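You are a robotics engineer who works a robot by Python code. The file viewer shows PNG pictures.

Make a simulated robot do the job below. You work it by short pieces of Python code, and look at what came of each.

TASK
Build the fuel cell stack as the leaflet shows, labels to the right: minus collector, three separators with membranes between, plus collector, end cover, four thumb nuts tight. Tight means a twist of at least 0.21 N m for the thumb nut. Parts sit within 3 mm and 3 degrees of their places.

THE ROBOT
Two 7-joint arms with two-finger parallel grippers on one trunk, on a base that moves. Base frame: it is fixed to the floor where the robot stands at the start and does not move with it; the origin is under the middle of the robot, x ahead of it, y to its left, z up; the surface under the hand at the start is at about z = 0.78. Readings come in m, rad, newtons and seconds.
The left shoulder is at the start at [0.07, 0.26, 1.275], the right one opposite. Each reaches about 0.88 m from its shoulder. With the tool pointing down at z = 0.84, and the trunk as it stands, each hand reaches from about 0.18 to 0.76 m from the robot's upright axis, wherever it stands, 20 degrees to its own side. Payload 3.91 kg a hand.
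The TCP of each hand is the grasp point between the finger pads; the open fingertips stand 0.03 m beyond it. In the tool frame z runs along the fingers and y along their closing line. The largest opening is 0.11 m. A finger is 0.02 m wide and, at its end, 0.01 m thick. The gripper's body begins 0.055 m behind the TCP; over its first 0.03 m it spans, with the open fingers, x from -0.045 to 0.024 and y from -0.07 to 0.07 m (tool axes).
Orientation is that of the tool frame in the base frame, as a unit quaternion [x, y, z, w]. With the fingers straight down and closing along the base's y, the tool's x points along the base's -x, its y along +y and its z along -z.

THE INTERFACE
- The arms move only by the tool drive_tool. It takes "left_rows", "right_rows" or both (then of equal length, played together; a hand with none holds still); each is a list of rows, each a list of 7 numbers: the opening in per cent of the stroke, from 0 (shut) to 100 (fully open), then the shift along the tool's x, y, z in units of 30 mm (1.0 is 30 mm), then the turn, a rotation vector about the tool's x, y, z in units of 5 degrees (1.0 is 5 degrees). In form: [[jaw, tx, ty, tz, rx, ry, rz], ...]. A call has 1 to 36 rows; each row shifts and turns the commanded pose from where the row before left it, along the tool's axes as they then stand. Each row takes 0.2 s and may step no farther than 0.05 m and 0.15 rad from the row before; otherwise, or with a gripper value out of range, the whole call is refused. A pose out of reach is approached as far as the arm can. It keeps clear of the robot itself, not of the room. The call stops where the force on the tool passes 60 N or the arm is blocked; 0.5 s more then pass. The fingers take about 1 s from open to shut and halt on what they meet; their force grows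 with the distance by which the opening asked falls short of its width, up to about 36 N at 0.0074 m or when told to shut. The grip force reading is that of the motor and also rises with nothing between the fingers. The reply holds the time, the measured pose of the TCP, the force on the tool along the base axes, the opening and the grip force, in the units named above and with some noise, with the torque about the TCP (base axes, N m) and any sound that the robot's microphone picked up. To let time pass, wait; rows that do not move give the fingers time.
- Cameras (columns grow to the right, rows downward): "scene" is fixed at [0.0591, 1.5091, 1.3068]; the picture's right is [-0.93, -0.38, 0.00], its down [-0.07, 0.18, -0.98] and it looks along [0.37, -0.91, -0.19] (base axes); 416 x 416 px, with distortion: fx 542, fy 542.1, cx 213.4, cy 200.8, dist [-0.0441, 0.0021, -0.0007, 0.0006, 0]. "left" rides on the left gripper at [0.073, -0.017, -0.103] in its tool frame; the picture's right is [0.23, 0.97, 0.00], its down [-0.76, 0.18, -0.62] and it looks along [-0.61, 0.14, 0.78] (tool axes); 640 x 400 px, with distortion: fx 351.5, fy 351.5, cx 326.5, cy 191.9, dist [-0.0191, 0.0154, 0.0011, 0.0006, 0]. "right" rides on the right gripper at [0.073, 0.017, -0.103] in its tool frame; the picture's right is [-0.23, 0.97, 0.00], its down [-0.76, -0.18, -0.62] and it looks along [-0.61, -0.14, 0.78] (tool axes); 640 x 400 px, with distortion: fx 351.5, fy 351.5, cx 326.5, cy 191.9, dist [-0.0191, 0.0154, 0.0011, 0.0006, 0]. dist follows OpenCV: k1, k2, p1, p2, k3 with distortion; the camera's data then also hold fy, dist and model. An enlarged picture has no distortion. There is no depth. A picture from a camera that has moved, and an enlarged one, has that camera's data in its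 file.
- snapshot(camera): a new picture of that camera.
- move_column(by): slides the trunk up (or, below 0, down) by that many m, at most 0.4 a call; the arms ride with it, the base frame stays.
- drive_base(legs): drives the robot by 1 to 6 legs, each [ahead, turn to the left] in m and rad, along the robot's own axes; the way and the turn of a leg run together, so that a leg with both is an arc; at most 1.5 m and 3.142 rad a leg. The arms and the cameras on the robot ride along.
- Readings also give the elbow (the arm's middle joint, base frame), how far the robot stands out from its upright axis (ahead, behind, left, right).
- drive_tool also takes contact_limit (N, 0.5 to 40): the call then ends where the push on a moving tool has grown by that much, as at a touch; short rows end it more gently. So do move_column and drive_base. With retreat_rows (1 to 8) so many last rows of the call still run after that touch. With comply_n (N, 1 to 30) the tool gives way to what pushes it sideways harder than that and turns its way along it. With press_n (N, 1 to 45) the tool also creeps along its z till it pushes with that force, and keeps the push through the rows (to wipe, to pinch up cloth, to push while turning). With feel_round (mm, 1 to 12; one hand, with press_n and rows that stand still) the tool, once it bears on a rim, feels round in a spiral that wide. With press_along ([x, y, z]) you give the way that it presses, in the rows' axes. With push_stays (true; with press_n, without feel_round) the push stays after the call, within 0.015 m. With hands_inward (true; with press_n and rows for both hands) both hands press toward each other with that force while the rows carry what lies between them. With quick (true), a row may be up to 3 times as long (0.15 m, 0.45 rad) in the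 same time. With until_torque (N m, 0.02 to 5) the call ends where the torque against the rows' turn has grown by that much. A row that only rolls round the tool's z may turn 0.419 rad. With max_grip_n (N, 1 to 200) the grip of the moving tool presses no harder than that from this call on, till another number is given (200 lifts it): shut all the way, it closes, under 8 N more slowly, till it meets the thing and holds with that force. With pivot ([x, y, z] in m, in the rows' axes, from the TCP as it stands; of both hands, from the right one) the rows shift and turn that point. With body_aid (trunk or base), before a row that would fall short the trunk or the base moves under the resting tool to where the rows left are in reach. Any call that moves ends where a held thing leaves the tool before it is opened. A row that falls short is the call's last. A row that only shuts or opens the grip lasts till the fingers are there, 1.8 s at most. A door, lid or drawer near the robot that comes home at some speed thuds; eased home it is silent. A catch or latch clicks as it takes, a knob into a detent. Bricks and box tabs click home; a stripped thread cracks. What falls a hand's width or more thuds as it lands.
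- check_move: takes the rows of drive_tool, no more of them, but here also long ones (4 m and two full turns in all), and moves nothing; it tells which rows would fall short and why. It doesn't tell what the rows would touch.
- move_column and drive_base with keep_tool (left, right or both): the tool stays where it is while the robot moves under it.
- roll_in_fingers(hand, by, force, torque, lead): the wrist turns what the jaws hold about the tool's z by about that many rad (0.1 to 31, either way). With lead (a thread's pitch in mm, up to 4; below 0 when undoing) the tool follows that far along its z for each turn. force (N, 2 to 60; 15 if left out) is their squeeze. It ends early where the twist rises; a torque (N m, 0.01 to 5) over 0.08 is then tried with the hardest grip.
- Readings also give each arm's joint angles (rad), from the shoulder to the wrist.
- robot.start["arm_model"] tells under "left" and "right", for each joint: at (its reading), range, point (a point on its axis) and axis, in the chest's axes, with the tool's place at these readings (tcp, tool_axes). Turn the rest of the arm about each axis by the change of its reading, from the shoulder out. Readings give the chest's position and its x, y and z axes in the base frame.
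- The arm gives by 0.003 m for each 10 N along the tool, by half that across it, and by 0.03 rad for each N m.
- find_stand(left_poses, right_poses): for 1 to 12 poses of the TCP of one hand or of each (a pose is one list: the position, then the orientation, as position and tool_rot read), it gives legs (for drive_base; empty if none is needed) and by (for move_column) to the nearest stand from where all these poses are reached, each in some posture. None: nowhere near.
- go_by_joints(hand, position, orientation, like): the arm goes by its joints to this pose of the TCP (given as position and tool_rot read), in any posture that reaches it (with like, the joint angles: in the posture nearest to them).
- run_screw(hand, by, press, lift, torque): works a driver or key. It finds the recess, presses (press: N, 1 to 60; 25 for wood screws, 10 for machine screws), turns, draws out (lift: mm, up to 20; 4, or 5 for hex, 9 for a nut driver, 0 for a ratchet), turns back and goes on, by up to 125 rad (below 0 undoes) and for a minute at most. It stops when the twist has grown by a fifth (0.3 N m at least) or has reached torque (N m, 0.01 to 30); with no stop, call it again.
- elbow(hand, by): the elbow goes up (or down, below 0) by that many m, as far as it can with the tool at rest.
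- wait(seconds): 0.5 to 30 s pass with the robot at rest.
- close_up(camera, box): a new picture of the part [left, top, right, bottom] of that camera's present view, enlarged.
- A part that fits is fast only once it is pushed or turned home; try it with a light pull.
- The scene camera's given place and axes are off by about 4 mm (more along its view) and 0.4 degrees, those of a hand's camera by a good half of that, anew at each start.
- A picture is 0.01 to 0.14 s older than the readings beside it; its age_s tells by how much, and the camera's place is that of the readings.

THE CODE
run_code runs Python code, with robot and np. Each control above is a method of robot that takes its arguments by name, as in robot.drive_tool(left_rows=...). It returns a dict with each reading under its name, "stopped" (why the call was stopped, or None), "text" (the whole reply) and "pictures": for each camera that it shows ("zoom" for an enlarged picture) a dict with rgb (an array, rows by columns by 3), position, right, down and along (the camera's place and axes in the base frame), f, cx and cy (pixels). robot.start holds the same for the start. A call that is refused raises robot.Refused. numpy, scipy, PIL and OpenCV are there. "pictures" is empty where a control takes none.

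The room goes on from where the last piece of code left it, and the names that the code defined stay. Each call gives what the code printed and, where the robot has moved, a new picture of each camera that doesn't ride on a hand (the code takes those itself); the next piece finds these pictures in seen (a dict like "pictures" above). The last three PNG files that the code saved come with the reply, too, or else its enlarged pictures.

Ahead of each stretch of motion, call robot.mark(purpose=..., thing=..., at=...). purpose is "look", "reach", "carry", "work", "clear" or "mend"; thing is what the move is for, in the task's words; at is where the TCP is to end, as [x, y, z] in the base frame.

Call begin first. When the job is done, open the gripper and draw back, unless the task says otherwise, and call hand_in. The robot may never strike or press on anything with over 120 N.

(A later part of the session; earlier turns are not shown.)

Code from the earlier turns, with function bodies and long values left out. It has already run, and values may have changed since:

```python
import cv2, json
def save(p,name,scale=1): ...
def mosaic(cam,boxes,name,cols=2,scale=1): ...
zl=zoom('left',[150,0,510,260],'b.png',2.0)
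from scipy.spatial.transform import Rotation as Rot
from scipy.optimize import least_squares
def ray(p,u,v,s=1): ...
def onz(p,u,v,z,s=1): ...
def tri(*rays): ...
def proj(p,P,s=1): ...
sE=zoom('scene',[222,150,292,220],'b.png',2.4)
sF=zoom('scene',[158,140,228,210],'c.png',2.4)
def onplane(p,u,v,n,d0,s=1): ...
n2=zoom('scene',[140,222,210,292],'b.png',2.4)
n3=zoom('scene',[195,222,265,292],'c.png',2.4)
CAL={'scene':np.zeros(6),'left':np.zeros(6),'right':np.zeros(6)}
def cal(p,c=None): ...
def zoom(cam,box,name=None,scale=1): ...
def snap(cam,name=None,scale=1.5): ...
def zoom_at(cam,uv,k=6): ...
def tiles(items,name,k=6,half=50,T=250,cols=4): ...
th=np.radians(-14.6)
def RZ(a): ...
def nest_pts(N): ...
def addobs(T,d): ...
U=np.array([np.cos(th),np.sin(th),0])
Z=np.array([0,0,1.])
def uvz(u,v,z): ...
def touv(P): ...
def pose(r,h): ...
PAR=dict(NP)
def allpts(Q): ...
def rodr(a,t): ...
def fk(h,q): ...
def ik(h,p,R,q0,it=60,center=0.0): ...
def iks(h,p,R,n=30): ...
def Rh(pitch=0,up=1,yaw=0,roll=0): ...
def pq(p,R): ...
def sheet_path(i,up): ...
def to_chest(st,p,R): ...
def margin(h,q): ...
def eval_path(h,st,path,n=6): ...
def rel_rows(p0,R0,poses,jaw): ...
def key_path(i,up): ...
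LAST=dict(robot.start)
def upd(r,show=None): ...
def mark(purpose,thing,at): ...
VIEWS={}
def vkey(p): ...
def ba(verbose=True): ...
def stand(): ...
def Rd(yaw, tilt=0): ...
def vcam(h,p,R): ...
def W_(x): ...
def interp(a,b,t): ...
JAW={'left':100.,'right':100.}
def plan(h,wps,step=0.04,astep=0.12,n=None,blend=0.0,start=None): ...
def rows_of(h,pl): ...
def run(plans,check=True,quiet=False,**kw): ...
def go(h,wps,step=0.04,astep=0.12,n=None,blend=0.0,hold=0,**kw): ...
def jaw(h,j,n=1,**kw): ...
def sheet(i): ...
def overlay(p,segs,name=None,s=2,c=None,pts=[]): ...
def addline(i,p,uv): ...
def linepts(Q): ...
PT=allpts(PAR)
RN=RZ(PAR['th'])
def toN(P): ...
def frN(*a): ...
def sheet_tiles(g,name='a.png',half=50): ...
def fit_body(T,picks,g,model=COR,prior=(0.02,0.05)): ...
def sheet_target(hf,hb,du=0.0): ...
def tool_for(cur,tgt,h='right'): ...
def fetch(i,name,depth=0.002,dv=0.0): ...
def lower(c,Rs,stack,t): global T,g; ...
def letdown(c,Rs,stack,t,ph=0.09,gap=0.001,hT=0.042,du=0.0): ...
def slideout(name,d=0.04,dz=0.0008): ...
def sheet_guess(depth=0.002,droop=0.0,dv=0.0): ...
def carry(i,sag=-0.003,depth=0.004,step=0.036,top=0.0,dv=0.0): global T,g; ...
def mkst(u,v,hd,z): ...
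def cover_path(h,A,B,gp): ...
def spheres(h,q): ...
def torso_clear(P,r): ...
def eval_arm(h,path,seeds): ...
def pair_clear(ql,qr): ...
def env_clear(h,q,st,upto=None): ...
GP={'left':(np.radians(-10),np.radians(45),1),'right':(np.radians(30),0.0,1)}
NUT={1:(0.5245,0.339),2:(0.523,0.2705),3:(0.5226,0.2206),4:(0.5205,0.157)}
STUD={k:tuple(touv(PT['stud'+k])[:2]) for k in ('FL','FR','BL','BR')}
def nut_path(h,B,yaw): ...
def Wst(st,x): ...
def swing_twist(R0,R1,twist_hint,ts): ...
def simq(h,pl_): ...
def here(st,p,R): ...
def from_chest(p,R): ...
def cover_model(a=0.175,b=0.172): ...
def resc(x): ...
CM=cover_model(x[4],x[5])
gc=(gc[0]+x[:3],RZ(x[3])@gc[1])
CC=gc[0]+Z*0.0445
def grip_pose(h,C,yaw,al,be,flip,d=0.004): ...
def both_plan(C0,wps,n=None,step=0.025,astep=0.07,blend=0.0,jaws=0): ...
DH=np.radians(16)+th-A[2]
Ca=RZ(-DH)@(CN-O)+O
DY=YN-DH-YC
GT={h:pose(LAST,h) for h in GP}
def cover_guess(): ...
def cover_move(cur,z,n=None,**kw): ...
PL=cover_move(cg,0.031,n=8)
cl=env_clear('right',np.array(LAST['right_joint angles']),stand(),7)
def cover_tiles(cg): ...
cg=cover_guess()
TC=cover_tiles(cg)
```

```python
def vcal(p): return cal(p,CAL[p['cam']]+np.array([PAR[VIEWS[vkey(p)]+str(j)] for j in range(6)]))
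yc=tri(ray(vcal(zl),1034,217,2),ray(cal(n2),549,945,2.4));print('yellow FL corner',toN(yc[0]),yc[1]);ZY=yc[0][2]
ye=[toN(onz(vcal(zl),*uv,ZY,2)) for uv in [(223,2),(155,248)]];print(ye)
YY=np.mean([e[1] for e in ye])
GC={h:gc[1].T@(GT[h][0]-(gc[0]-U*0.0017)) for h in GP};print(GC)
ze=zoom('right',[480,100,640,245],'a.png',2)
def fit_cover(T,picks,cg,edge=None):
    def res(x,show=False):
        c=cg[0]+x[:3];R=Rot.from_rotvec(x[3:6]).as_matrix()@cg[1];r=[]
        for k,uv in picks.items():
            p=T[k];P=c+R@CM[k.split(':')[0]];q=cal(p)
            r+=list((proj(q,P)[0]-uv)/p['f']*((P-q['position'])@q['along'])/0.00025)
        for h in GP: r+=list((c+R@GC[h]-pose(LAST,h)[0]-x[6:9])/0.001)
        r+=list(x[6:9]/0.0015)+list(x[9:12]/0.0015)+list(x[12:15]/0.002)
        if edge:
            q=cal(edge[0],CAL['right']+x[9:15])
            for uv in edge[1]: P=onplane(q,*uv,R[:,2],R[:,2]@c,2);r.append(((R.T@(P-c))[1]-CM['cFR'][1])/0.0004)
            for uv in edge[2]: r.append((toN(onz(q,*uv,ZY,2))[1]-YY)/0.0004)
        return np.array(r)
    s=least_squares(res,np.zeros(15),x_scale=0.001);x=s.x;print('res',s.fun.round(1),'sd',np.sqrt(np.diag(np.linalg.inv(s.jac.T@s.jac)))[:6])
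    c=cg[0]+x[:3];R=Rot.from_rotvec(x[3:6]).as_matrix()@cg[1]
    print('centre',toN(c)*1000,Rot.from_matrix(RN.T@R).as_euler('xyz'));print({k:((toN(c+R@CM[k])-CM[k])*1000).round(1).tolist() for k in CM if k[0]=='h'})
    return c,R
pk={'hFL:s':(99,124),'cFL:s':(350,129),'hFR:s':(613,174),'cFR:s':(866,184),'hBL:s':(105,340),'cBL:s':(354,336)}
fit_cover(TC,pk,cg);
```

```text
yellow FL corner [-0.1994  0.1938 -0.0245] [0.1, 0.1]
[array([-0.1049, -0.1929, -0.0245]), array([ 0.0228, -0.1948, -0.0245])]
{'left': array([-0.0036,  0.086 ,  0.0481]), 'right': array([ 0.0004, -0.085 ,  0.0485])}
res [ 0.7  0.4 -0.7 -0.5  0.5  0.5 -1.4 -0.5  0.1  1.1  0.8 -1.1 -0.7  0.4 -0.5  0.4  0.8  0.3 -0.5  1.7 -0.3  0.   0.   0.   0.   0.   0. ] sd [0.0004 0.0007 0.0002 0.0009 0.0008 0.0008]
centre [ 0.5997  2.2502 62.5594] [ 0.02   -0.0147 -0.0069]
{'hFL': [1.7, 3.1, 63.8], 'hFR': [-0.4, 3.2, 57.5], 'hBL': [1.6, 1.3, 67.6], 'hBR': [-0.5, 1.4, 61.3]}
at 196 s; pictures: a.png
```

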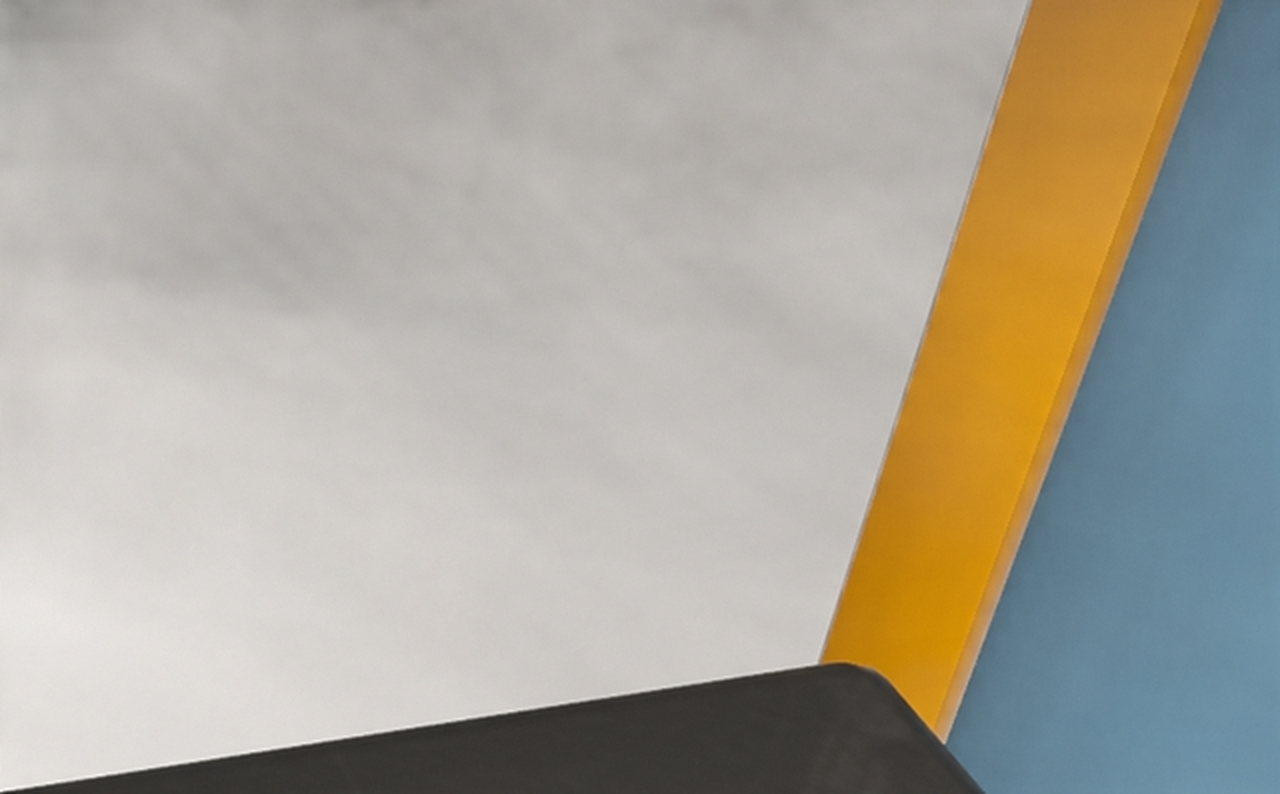

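```python
def trans(p,row,x0,x1):
    a=p['rgb'][row-1:row+2,x0:x1].astype(float).mean(0);s=a[:,0]-a[:,2];g_=np.abs(np.diff(s));k=g_.argmax();w=g_[max(0,k-2):k+3]
    return x0+0.5+(np.arange(max(0,k-2),max(0,k-2)+len(w))*w).sum()/w.sum()
ye=[]
for row in (10,40,70,100,118):
    xg=int((223-68*row/124)/2);ye.append(toN(onz(vcal(zl),trans(zl,row,xg-8,xg+8),row,ZY)))
print(np.array(ye));YY=np.mean([e[1] for e in ye])
cur=fit_cover(TC,pk,cg,(ze,[(1031,2),(821,660)],[(1221,2),(946,738)]))
run(cover_move(cur,0.0575,n=4))
cg=(frN(0,0,0.0575),RN);TC=cover_tiles(cg);ze=zoom('right',[480,100,640,245],'b.png',2)
```

```text
[[-0.0953 -0.1952 -0.0245]
 [-0.0669 -0.1951 -0.0245]
 [-0.0366 -0.1951 -0.0245]
 [-0.0042 -0.1952 -0.0245]
 [ 0.0163 -0.1952 -0.0245]]
res [ 0.7  0.4 -0.8 -0.5  0.4  0.5 -1.6 -0.6  0.4  1.1  1.2 -1.1 -0.7  0.3 -0.5  0.5  0.7  0.2 -0.4  1.5 -0.4 -1.2 -0.4  1.  -0.1 -0.2 -0.2 -0.4 -0.1 -0.4  0.4] sd [0.0003 0.0004 0.0002 0.0009 0.0008 0.0008]
centre [ 0.9216  1.8762 62.4383] [ 0.0199 -0.0147 -0.007 ]
{'hFL': [2.0, 2.8, 63.6], 'hFR': [-0.1, 2.8, 57.4], 'hBL': [2.0, 0.9, 67.5], 'hBR': [-0.1, 1.0, 61.2]}
   left joints allow a turn about the tool's z of : [2.793, -6.283]
   right joints allow a turn about the tool's z of : [3.316, -3.142]
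left t 197.1 uvz [0.7736 0.3193 0.924 ] zax [ 0.696  0.108 -0.71 ] yax [-0.004 -0.988 -0.154] F [  0.1   2.7 -17.8] M [ 0.07  0.12 -0.09] w 0.0138 g 35.8 q [ 1.6   0.25 -2.18  1.86 -0.8  -0.91 -0.48]
right t 197.1 uvz [0.775  0.1478 0.9243] zax [-0.014  0.484 -0.875] yax [-0.008 -0.875 -0.484] F [  0.9  -4.3 -18.1] M [-0.02 -0.01 -0.08] w 0.0139 g 35.9 q [ 1.49  0.44 -1.87  1.74 -0.74 -0.11 -0.04]
at 197 s; pictures: scene, a.png, b.png
```

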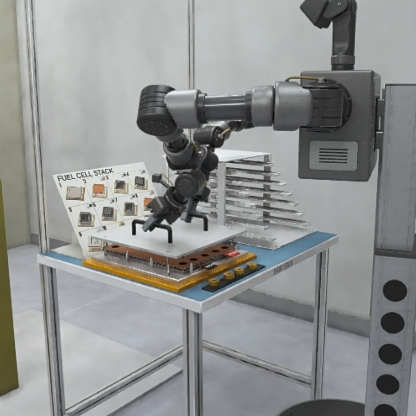

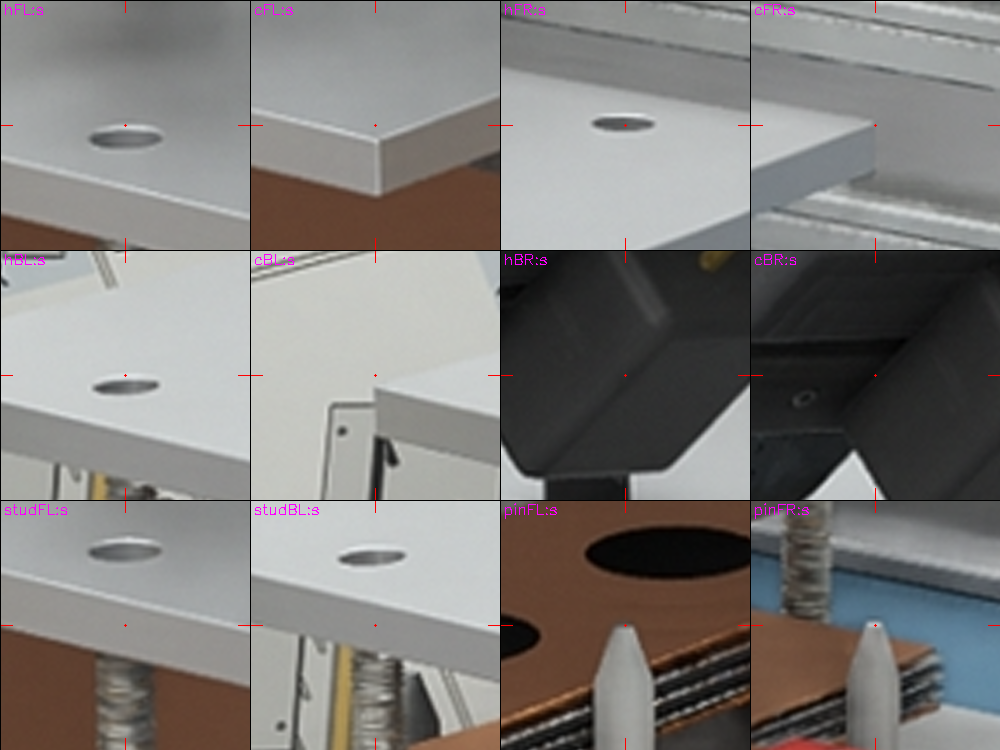

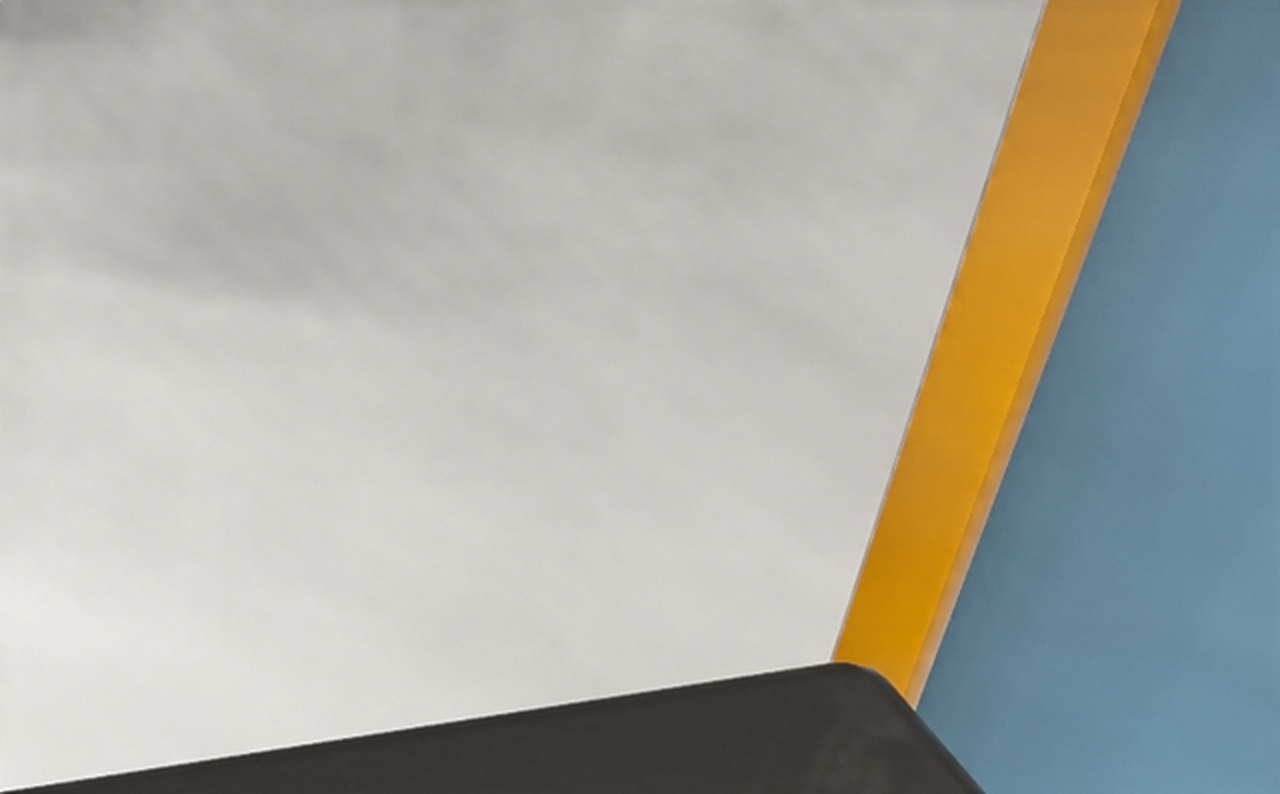

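```python
pk={'hFL:s':(126,137),'cFL:s':(378,140),'hFR:s':(623,123),'cFR:s':(875,122),'hBL:s':(126,385),'cBL:s':(375,389)}
cur=fit_cover(TC,pk,cg,(ze,[(1046,2),(833,660)],[(1180,2),(918,706)]))
D=RN@cur[1].T
run(both_plan(cur[0],[(frN(0,0,0.055),D),(frN(0,0,0.028),D)],step=0.004),contact_limit=9)
print(toN(cover_guess()[0]));cg=(frN(0,0,0.0307),RN);TC=cover_tiles(cg);zoom('scene',[85,190,285,330],'b.png',2.4);
```

```text
res [ 0.4  0.5 -0.5 -0.6  0.6 -0.1 -0.7  0.1 -0.2  1.   0.4 -0.9 -1.2  0.4 -0.7  1.1  0.3  0.5 -0.2  1.1 -0.3 -1.2 -0.5  1.   0.2 -0.7 -0.1  0.1  0.1 -0.2 -0.4] sd [0.0003 0.0004 0.0002 0.0009 0.0008 0.0008]
centre [ 0.3832 -0.3623 56.633 ] [-0.0067 -0.0003  0.0012]
{'hFL': [0.2, -0.5, 55.6], 'hFR': [0.6, -0.5, 57.6], 'hBL': [0.2, -0.2, 55.6], 'hBR': [0.6, -0.2, 57.7]}
   left joints allow a turn about the tool's z of : [2.618, -6.283]
   right joints allow a turn about the tool's z of : [3.316, -3.142]
left t 199.2 uvz [0.7722 0.3198 0.8955] zax [ 0.694  0.113 -0.711] yax [-0.007 -0.986 -0.164] F [ -0.6   4.1 -16.7] M [-0.04  0.16 -0.07] w 0.0138 g 36.1 q [ 1.51  0.27 -2.16  1.81 -0.74 -0.94 -0.6 ]
right t 199.2 uvz [0.7746 0.1478 0.897 ] zax [-0.017  0.491 -0.871] yax [-0.009 -0.871 -0.491] F [  1.4  -4.2 -18.5] M [-0.04 -0.1  -0.03] w 0.0139 g 36.1 q [ 1.44  0.43 -1.91  1.69 -0.68 -0.12 -0.09]
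[-0.0009 -0.0023  0.0292]
at 199 s; pictures: scene, a.png, b.png
```

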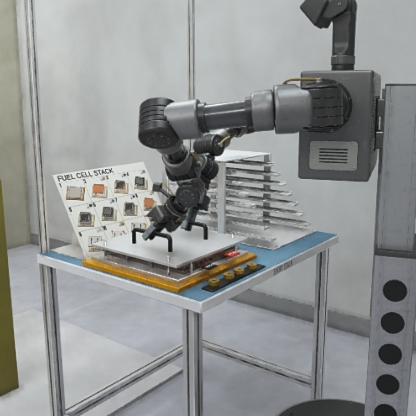

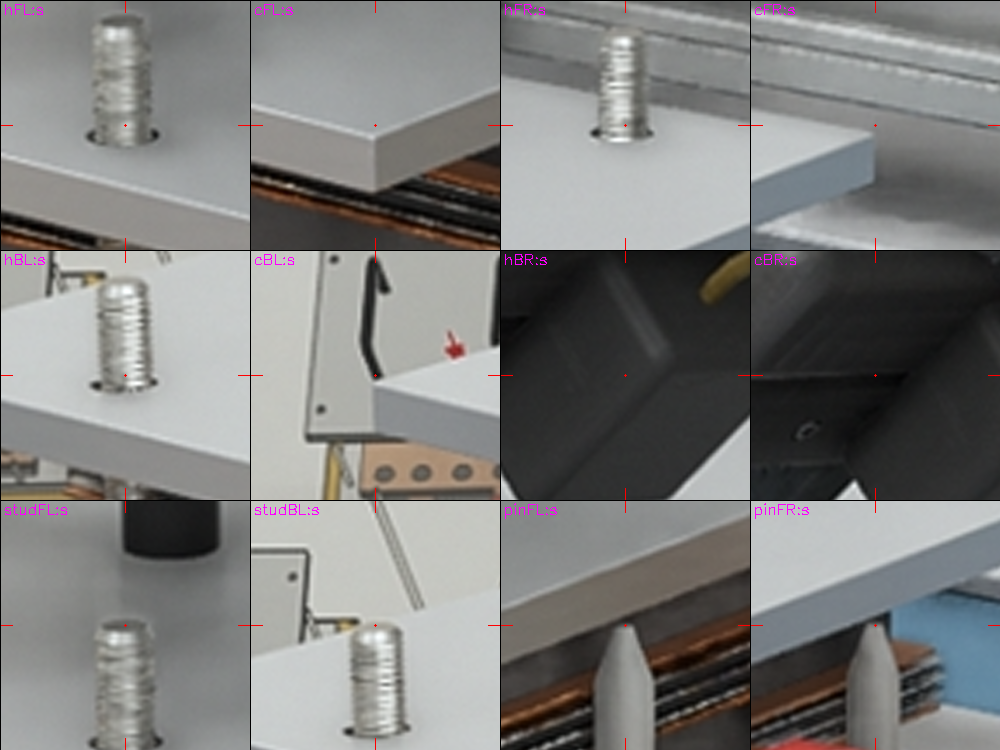

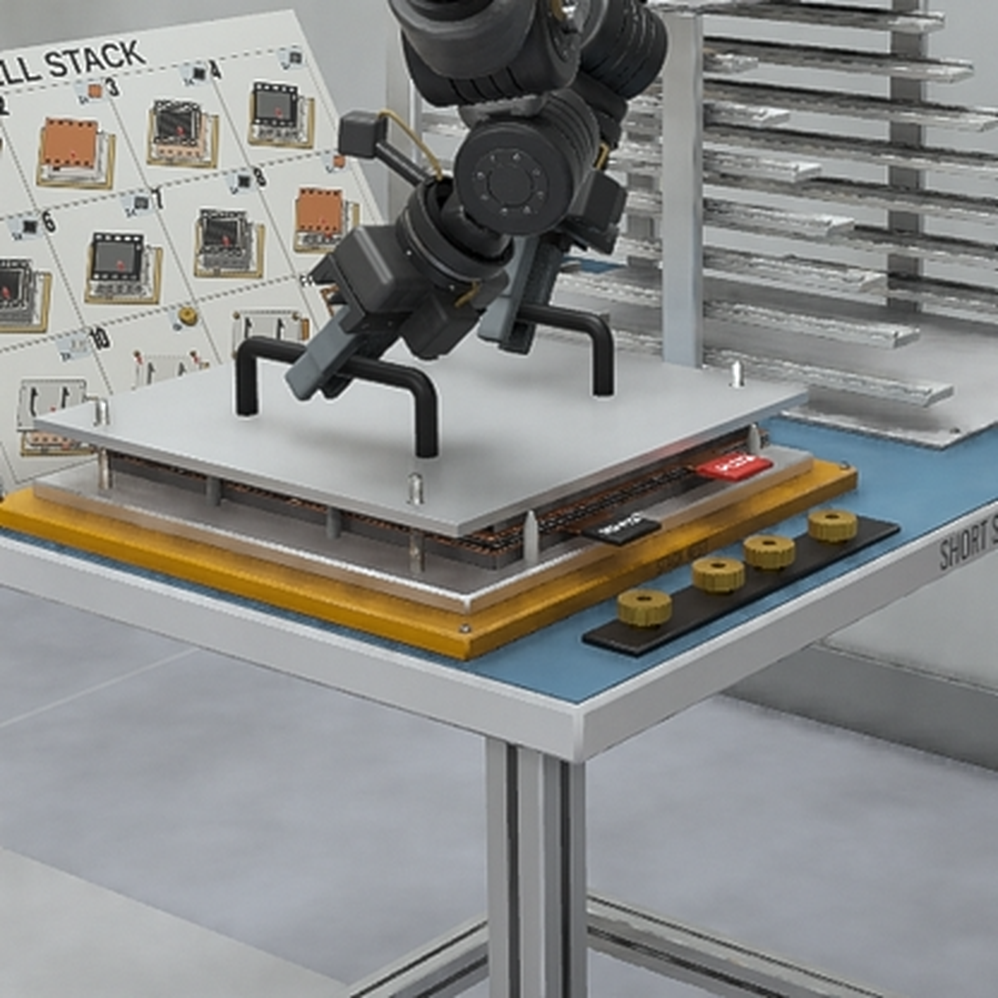

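```python
C0=frN(0,0,0.0293)
run(both_plan(C0,[(C0-Z*0.006,np.eye(3))],n=5),contact_limit=15)
TC=cover_tiles((frN(0,0,0.0287),RN))
```

```text
STOPPED: stopped in row 5 (left hand): the force on the tool changed by as much as was asked; the commanded pose now lies on the row's line, as far along as the tool got
   left joints allow a turn about the tool's z of : [2.618, -6.283]
   right joints allow a turn about the tool's z of : [3.316, -3.142]
   stopped in row 5 (left hand) : the force on the tool changed by as much as was asked; the commanded pose now lies on the row's line, as far along as the tool got
left t 201.0 uvz [0.7719 0.3199 0.8955] zax [ 0.695  0.113 -0.71 ] yax [-0.007 -0.986 -0.164] F [  2.3  -0.  -14.5] M [-0.04 -0.02 -0.16] w 0.0138 g 36.3 q [ 1.51  0.27 -2.15  1.8  -0.74 -0.94 -0.6 ]
right t 201.0 uvz [0.7742 0.1478 0.897 ] zax [-0.009  0.497 -0.867] yax [-0.009 -0.868 -0.497] F [ -1.4  -1.3 -14.8] M [ 0.   -0.09 -0.01] w 0.0139 g 35.9 q [ 1.44  0.43 -1.91  1.7  -0.68 -0.13 -0.09]
at 201 s; pictures: scene, a.png
```

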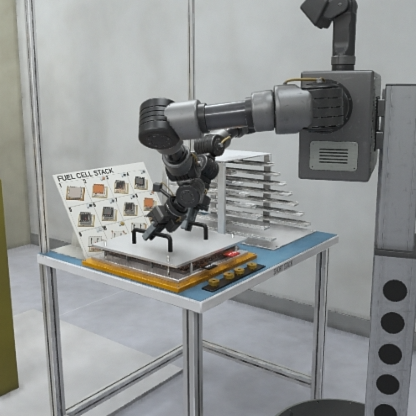

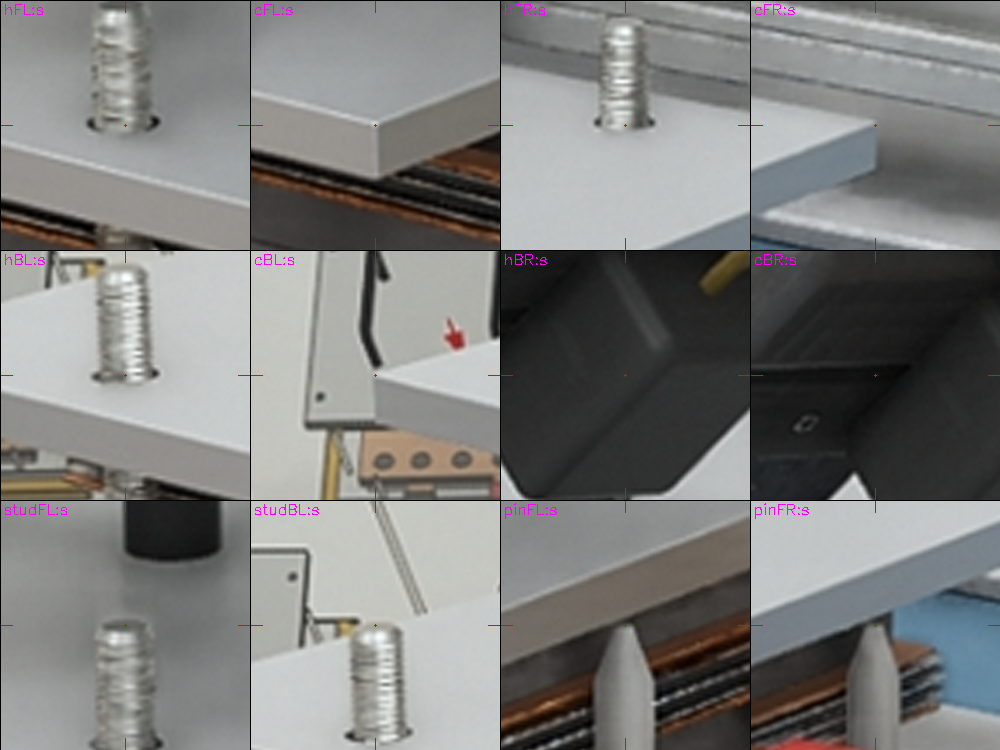

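```python
pr,Rr=pose(LAST,'right');pl,Rl=pose(LAST,'left');JAW.update(left=32,right=32)
RnL=Rd(np.pi);RnR=Rd(np.pi+np.radians(55))
WL=[(pl-Rl[:,2]*0.03+Z*0.035,Rl,34),(uvz(0.62,0.335,0.95),interp((pl,Rl,0),(pl,RnL,0),0.7)[1],38),(uvz(*NUT[1],0.90),RnL,40),(uvz(*NUT[1],0.85),RnL,40)]
WR=[(pr-Rr[:,2]*0.06,Rr,34),(uvz(0.62,0.14,0.95),interp((pr,Rr,0),(pr,RnR,0),0.7)[1],38),(uvz(*NUT[4],0.90),RnR,40),(uvz(*NUT[4],0.85),RnR,40)]
XL=[(uvz(*NUT[1],0.817),RnL),(uvz(*NUT[1],0.92),RnL),(uvz(*STUD['FL'],0.925),RnL),(uvz(*STUD['FL'],0.88),RnL)]
XR=[(uvz(*NUT[4],0.817),RnR),(uvz(*NUT[4],0.92),RnR),(uvz(*STUD['BR'],0.925),RnR),(uvz(*STUD['BR'],0.88),RnR)]
print(robot.check_move(left_rows=rel_rows(pl,Rl,[w[:2] for w in WL+XL],40),right_rows=rel_rows(pr,Rr,[w[:2] for w in WR+XR],40))['text'])
QL=simq('left',[w[:2]+(0,) for w in WL+XL]);QR=simq('right',[w[:2]+(0,) for w in WR+XR])
for a,b in zip(QL,QR): print(a.round(2),b.round(2),round(pair_clear(a,b),3),round(env_clear('right',b,stand(),7),3),W_(fk('right',b)[2][3]))
```

```text
every row is in reach
[ 1.59  0.29 -2.05  1.97 -1.04 -0.94 -0.35] [ 1.54  0.53 -1.88  1.84 -0.74 -0.1  -0.02] 0.118 0.046 [ 0.77 -0.24  1.25]
[ 1.62  0.42 -1.92  2.2  -1.3  -0.39 -0.14] [ 1.67  0.11 -1.96  2.08 -1.04 -0.14 -0.03] 0.078 0.162 [ 0.76 -0.08  1.3 ]
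[ 1.5   0.48 -1.98  2.31 -1.28 -0.34 -0.08] [ 1.59 -0.26 -2.04  2.05 -1.14 -0.2   0.03] 0.054 0.175 [0.7  0.05 1.27]
[ 1.38  0.48 -2.01  2.19 -1.22 -0.44 -0.21] [ 1.48 -0.26 -2.13  1.95 -1.1  -0.28 -0.05] 0.054 0.141 [0.7  0.05 1.22]
[ 1.3   0.48 -2.03  2.1  -1.17 -0.49 -0.3 ] [ 1.4  -0.27 -2.19  1.87 -1.06 -0.32 -0.12] 0.054 0.11 [0.69 0.04 1.2 ]
[ 1.53  0.48 -1.94  2.35 -1.32 -0.29 -0.04] [ 1.62 -0.25 -1.99  2.09 -1.17 -0.16  0.06] 0.054 0.185 [0.7  0.04 1.28]
[ 1.57  0.52 -1.89  1.87 -1.27 -0.1  -0.54] [ 1.66  0.14 -2.21  1.1  -1.03  0.35 -1.2 ] 0.283 0.092 [ 0.76 -0.09  1.29]
[ 1.48  0.5  -1.92  1.79 -1.21 -0.16 -0.6 ] [ 1.57  0.11 -2.24  1.01 -0.98  0.34 -1.22] 0.282 0.081 [ 0.76 -0.08  1.26]
at 201 s; pictures: scene
```

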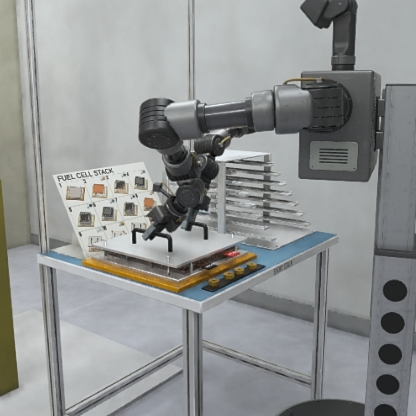

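```python
mark('clear','end cover',WR[0][0])
upd(robot.drive_tool(left_rows=[[32]+[0]*6],right_rows=[[32]+[0]*6]),['left','right'])
mark('reach','thumb nuts',uvz(*NUT[4],0.817))
run({'left':plan('left',WL,n=15,blend=0.03),'right':plan('right',WR,n=15,blend=0.03)})
nl=zoom('left',[220,20,440,200],'a.png',1.5);nr=zoom('right',[220,20,440,200],'b.png',1.5);zoom('scene',[85,190,285,330],'c.png',2.4);
```

```text
left_mean force : [-0.13, -0.08, -2.56]
   right_mean force : [-0.02, -0.53, -2.54]
   left joints allow a turn about the tool's z of : [2.618, -6.283]
   right joints allow a turn about the tool's z of : [3.316, -3.142]
left t 203.2 uvz [0.7698 0.3195 0.8972] zax [ 0.695  0.116 -0.709] yax [-0.004 -0.986 -0.165] F [-0.7  1.  -0.3] M [-0.03  0.01 -0.01] w 0.0349 g 0.1 q [ 1.51  0.27 -2.15  1.8  -0.74 -0.94 -0.6 ]
right t 203.2 uvz [0.7745 0.1484 0.8971] zax [-0.011  0.496 -0.869] yax [-0.01  -0.869 -0.495] F [-0.4  0.1  0.7] M [ 0.01  0.02 -0.01] w 0.0349 g 0.1 q [ 1.44  0.43 -1.9   1.69 -0.68 -0.12 -0.09]
   left joints allow a turn about the tool's z of : [2.793, -3.142]
   right joints allow a turn about the tool's z of : [3.142, -2.967]
left t 206.9 uvz [0.5221 0.3386 0.8501] zax [ 0.004  0.001 -1.   ] yax [ 0.002 -1.    -0.001] F [0.3 0.6 0. ] M [0.   0.   0.02] w 0.0438 g 0.0 q [ 1.45  0.44 -2.13  2.19 -1.11 -0.44 -0.2 ]
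right t 206.9 uvz [0.5188 0.1561 0.8485] zax [-0.002 -0.001 -1.   ] yax [ 0.819 -0.574 -0.001] F [-0.5 -0.5  0.2] M [ 0.01 -0.02  0.  ] w 0.0438 g 0.1 q [ 1.43 -0.23 -2.08  1.94 -1.17 -0.3  -0.08]
at 207 s; pictures: scene, a.png, b.png, c.png
```

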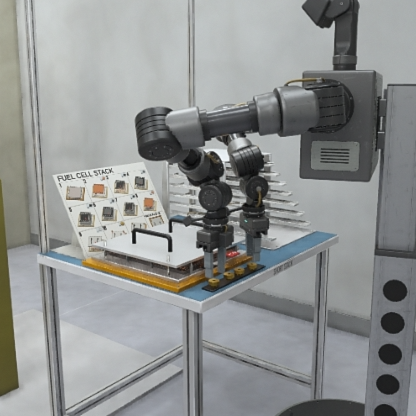

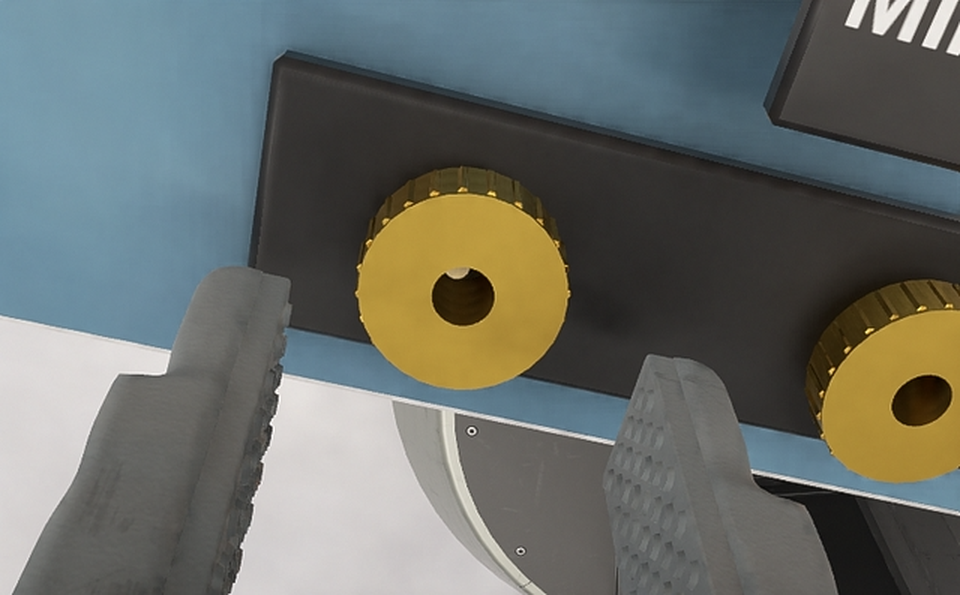

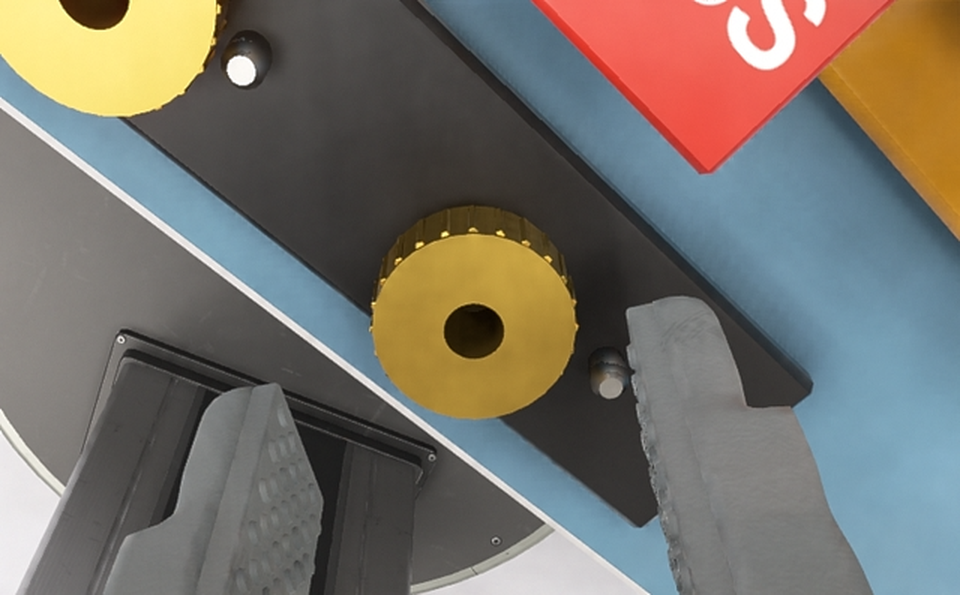

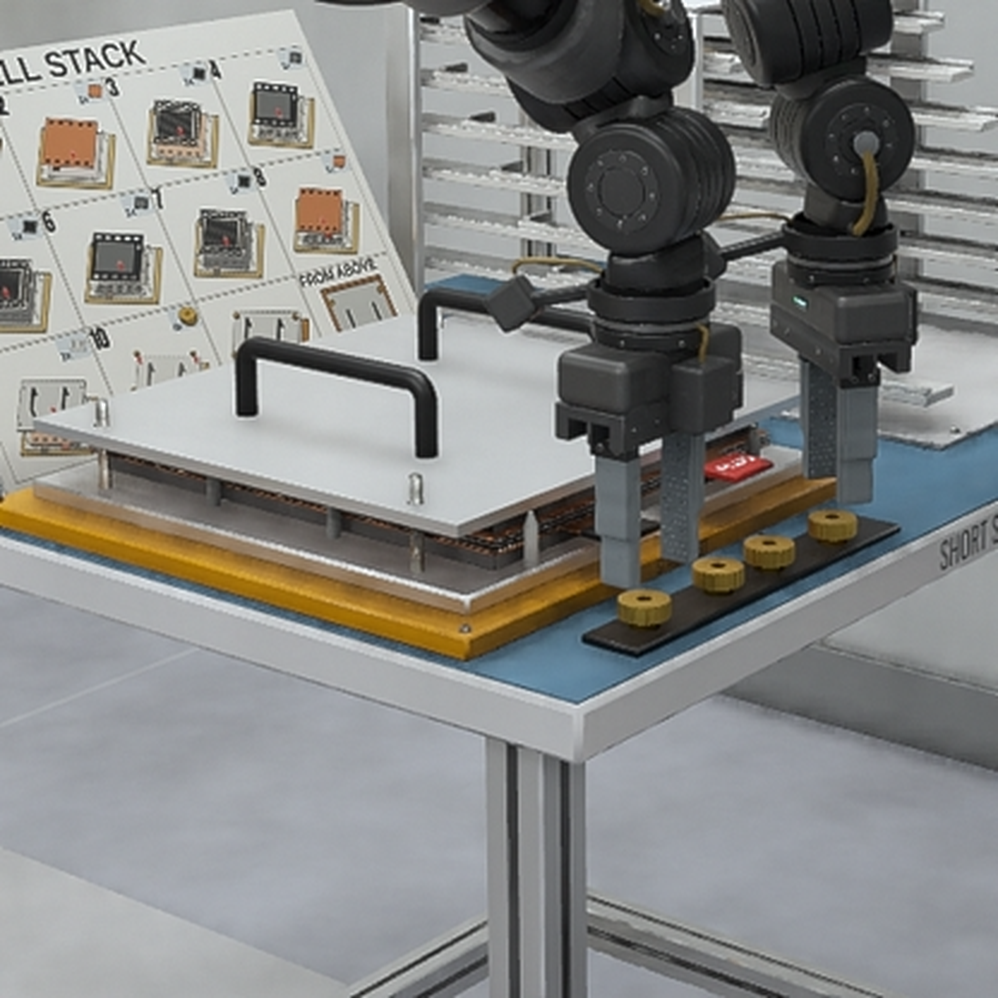

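```python
def circ(P):
    f=lambda x:(np.linalg.norm(P-x[:2],axis=1)-x[2])*1000
    x=least_squares(f,np.r_[P.mean(0),0.01],loss='cauchy',f_scale=0.08,x_scale=0.001).x;return x
def nut_fit(p,guess,z):
    q=cal(p);hsv=cv2.cvtColor(p['rgb'],cv2.COLOR_RGB2HSV).astype(float)
    an=np.linspace(0,2*np.pi,72,endpoint=False);c=np.array([guess[0],guess[1],z]);img=p['rgb'].astype(np.float32)
    def samp(rs):
        P=c+np.stack([np.cos(an)[:,None]*rs,np.sin(an)[:,None]*rs,0*an[:,None]*rs],-1);uv=proj(q,P.reshape(-1,3)).reshape(len(an),len(rs),2).astype(np.float32)
        return cv2.remap(img,uv[...,0],uv[...,1],cv2.INTER_LINEAR),P
    for it in range(3):
        ref=np.median(samp(np.array([0.0095]))[0][:,0],0);out=[]
        for rs in (np.arange(0.0095,0.020,0.00004),np.arange(0.0095,0.0,-0.00004)):
            S,P=samp(rs);d=np.linalg.norm(S-ref,axis=2)>55;k=d.argmax(1);ok=d.any(1)&(k>0)
            out.append(circ(P[np.arange(len(an)),k][ok][:,:2]))
        c[:2]=out[0][:2]
    return c,out[0][2],out[1]
ZNT=0.802
for h,p,k,uv,suv in (('left',nl,1,(463,296),(269,830)),('right',nr,4,(474,331),(808,596))):
    t_=tri(ray(cal(p),*uv,1.5),ray(cal(n3),*suv,2.4));print(h,'tri',touv(t_[0]),t_[1])
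    c,r_,hole=nut_fit(p,onz(cal(p),*uv,ZNT,1.5),ZNT);pt,R=pose(LAST,h)
    print(touv(c),r_,(hole[:2]-c[:2])*1000,hole[2],'in tool',R.T@(c-pt)*1000)
for uv in [(269,806),(269,856),(269,906),(271,925)]:
    print(uv,[round(float(onplane(cal(n3),*uv,ray(cal(n3),269,830,2.4)[1]*[1,1,0]/np.linalg.norm(ray(cal(n3),269,830,2.4)[1][:2]),(ray(cal(n3),269,830,2.4)[1]*[1,1,0]/np.linalg.norm(ray(cal(n3),269,830,2.4)[1][:2]))@uvz(*NUT[1],0)+o,2.4)[2]),4) for o in (0.015,-0.015,-0.008)])
print('peg',touv(onz(cal(nr),610,386,0.793,1.5)),'tab corner',touv(onz(cal(nr),706,173,0.832,1.5)))
```

```text
left tri [0.5257 0.3404 0.8019] [0.9, 0.9]
[0.5264 0.341  0.802 ] 0.014360167773011913 [-0.0261 -0.0128] 0.0043159041699830465 in tool [ 4.0824 -2.3754 48.1178]
right tri [0.5222 0.1537 0.8015] [0.2, 0.2]
[0.5222 0.1538 0.802 ] 0.014577594271818373 [-0.072  -0.0182] 0.004356202596207154 in tool [ 0.1371  4.1283 46.497 ]
(269, 806) [0.8016, 0.8123, 0.8098]
(269, 856) [0.7914, 0.8023, 0.7997]
(269, 906) [0.7811, 0.7922, 0.7896]
(271, 925) [0.7772, 0.7884, 0.7858]
peg [0.5262 0.1284 0.793 ] tab corner [0.5632 0.1584 0.832 ]
at 207 s; pictures: none, as the robot has not moved
```

```python
pl,Rl=pose(LAST,'left');pr,Rr=pose(LAST,'right')
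tl=pl+Rl@[0.0038,-0.0023,0.0487-0.0165];tr=pr+Rr@[0.0003,0.0041,0.0463-0.0165]
run({'left':plan('left',[(tl+Z*0.02,RnL,38),(tl,RnL,36)],n=5),'right':plan('right',[(tr+Z*0.02,RnR,38),(tr,RnR,36)],n=5)})
def nut_in_tool(h,zt,name=None,box=[220,40,440,220]):
    p=zoom(h,box,name,1.5);pt,R=pose(LAST,h);G_=pt+R@[0,0,zt];c,r_,hole=nut_fit(p,G_,G_[2]);o=cal(p)['position']
    c2=o+(c-o)*0.0188/(r_+hole[2]);print(h,'in tool',(R.T@(c-pt)*1000).round(2),'radii',round(r_*1000,2),round(hole[2]*1000,2),'by size',(R.T@(c2-pt)*1000).round(2))
    return p,c,c2
nut_in_tool('left',0.0165,'a.png');nut_in_tool('right',0.0165,'b.png');zoom('scene',[195,235,265,305],'c.png',2);
```

```text
left joints allow a turn about the tool's z of : [2.793, -3.316]
   right joints allow a turn about the tool's z of : [3.142, -2.967]
left t 208.2 uvz [0.5278 0.342  0.8169] zax [-0.003 -0.004 -1.   ] yax [ 0.    -1.     0.004] F [-0.3  0.5 -0.6] M [0.03 0.03 0.02] w 0.041 g 0.1 q [ 1.38  0.45 -2.14  2.08 -1.06 -0.45 -0.31]
right t 208.2 uvz [0.5236 0.154  0.8185] zax [-0.002 -0.001 -1.   ] yax [ 0.819 -0.574 -0.001] F [ 0.4 -0.4  0.8] M [ 0.   -0.01 -0.02] w 0.0409 g 0.0 q [ 1.34 -0.2  -2.08  1.86 -1.19 -0.35 -0.17]
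left in tool [-3.7   2.23 16.52] radii 14.77 4.42 by size [-2.16  1.85 14.1 ]
right in tool [-0.85 -2.22 16.5 ] radii 14.64 4.41 by size [ 0.19 -1.95 14.87]
at 208 s; pictures: scene, a.png, b.png, c.png
```

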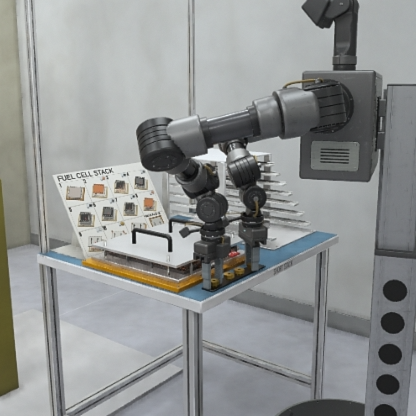

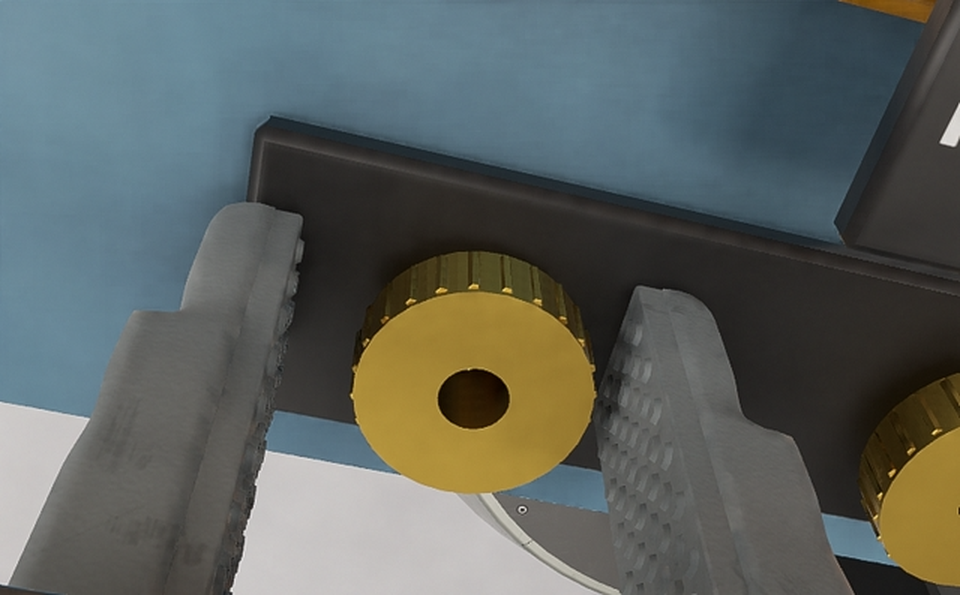

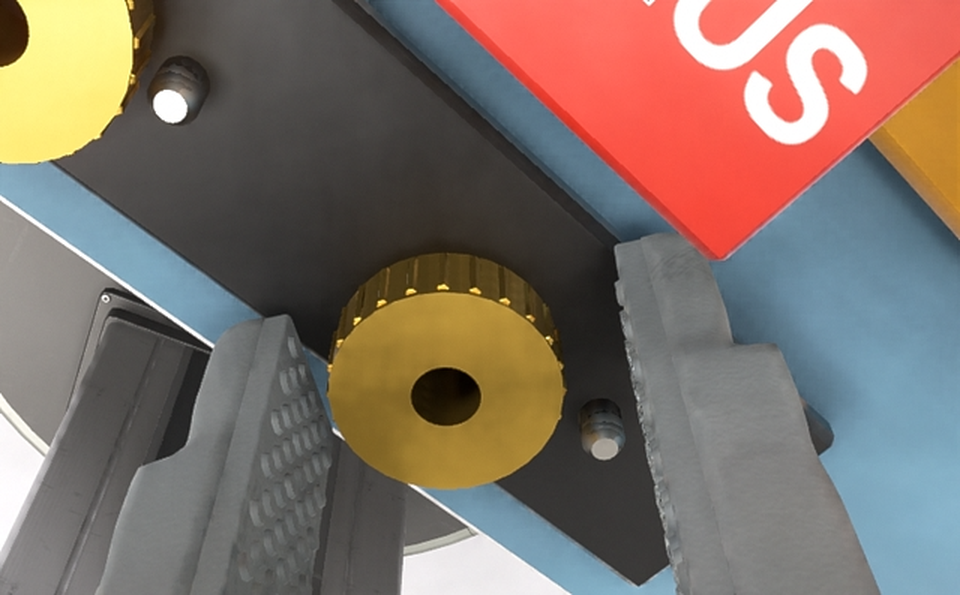

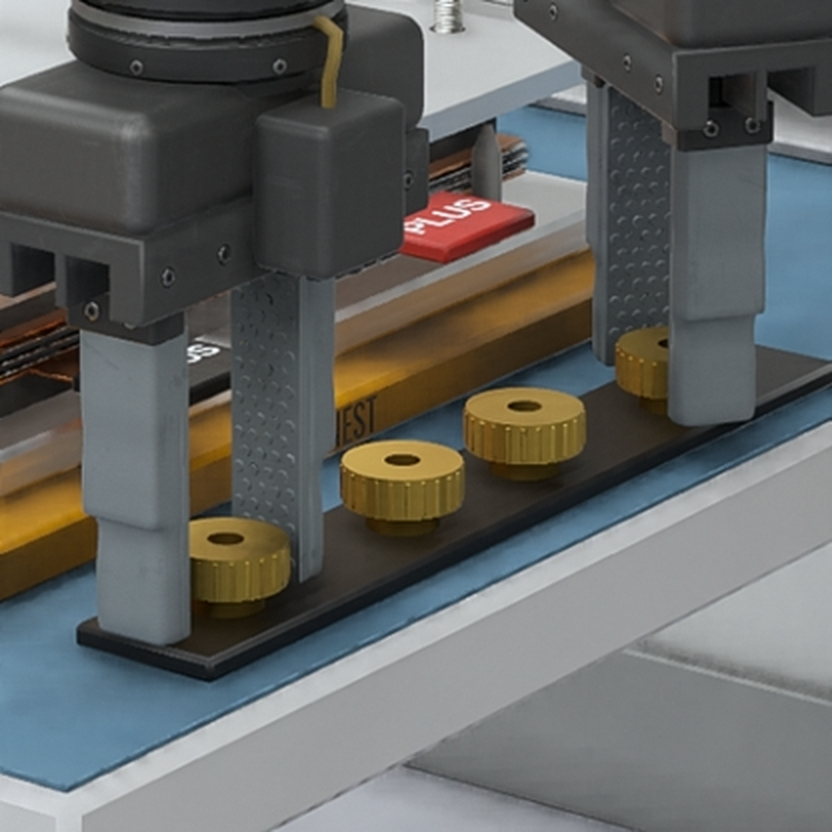

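```python
upd(robot.drive_tool(left_rows=[[33,-2.2/30,1.7/30,0,0,0,0],[33,0,0,0,0,0,0],[0]*7],right_rows=[[33,-0.2/30,-1.8/30,0,0,0,0],[33,0,0,0,0,0,0],[0]*7]),['left','right']);JAW.update(left=0,right=0)
nut_in_tool('left',0.015,'a.png');nut_in_tool('right',0.0158,'b.png');
```

```text
left_mean force : [-0.06, 0.24, 0.26]
   right_mean force : [-0.09, 0.1, 0.1]
   left joints allow a turn about the tool's z of : [2.793, -3.316]
   right joints allow a turn about the tool's z of : [3.142, -2.967]
left t 209.3 uvz [0.5255 0.3398 0.816 ] zax [-0.001 -0.004 -1.   ] yax [ 0.    -1.     0.004] F [-0.8 -0.8  0.4] M [-0.02  0.01 -0.01] w 0.0278 g 36.6 q [ 1.38  0.44 -2.14  2.09 -1.06 -0.46 -0.3 ]
right t 209.3 uvz [0.5203 0.1534 0.82  ] zax [-0.002 -0.001 -1.   ] yax [ 0.819 -0.574 -0.001] F [-0.1  0.1  0.2] M [-0.01  0.02  0.02] w 0.0279 g 36.0 q [ 1.33 -0.21 -2.08  1.86 -1.19 -0.35 -0.16]
left in tool [ 1.91 -0.15 15.  ] radii 14.41 4.33 by size [ 1.69 -0.1  15.36]
right in tool [ 2.54  0.99 15.79] radii 14.35 4.3 by size [ 1.94  0.85 16.74]
at 209 s; pictures: scene, a.png, b.png
```

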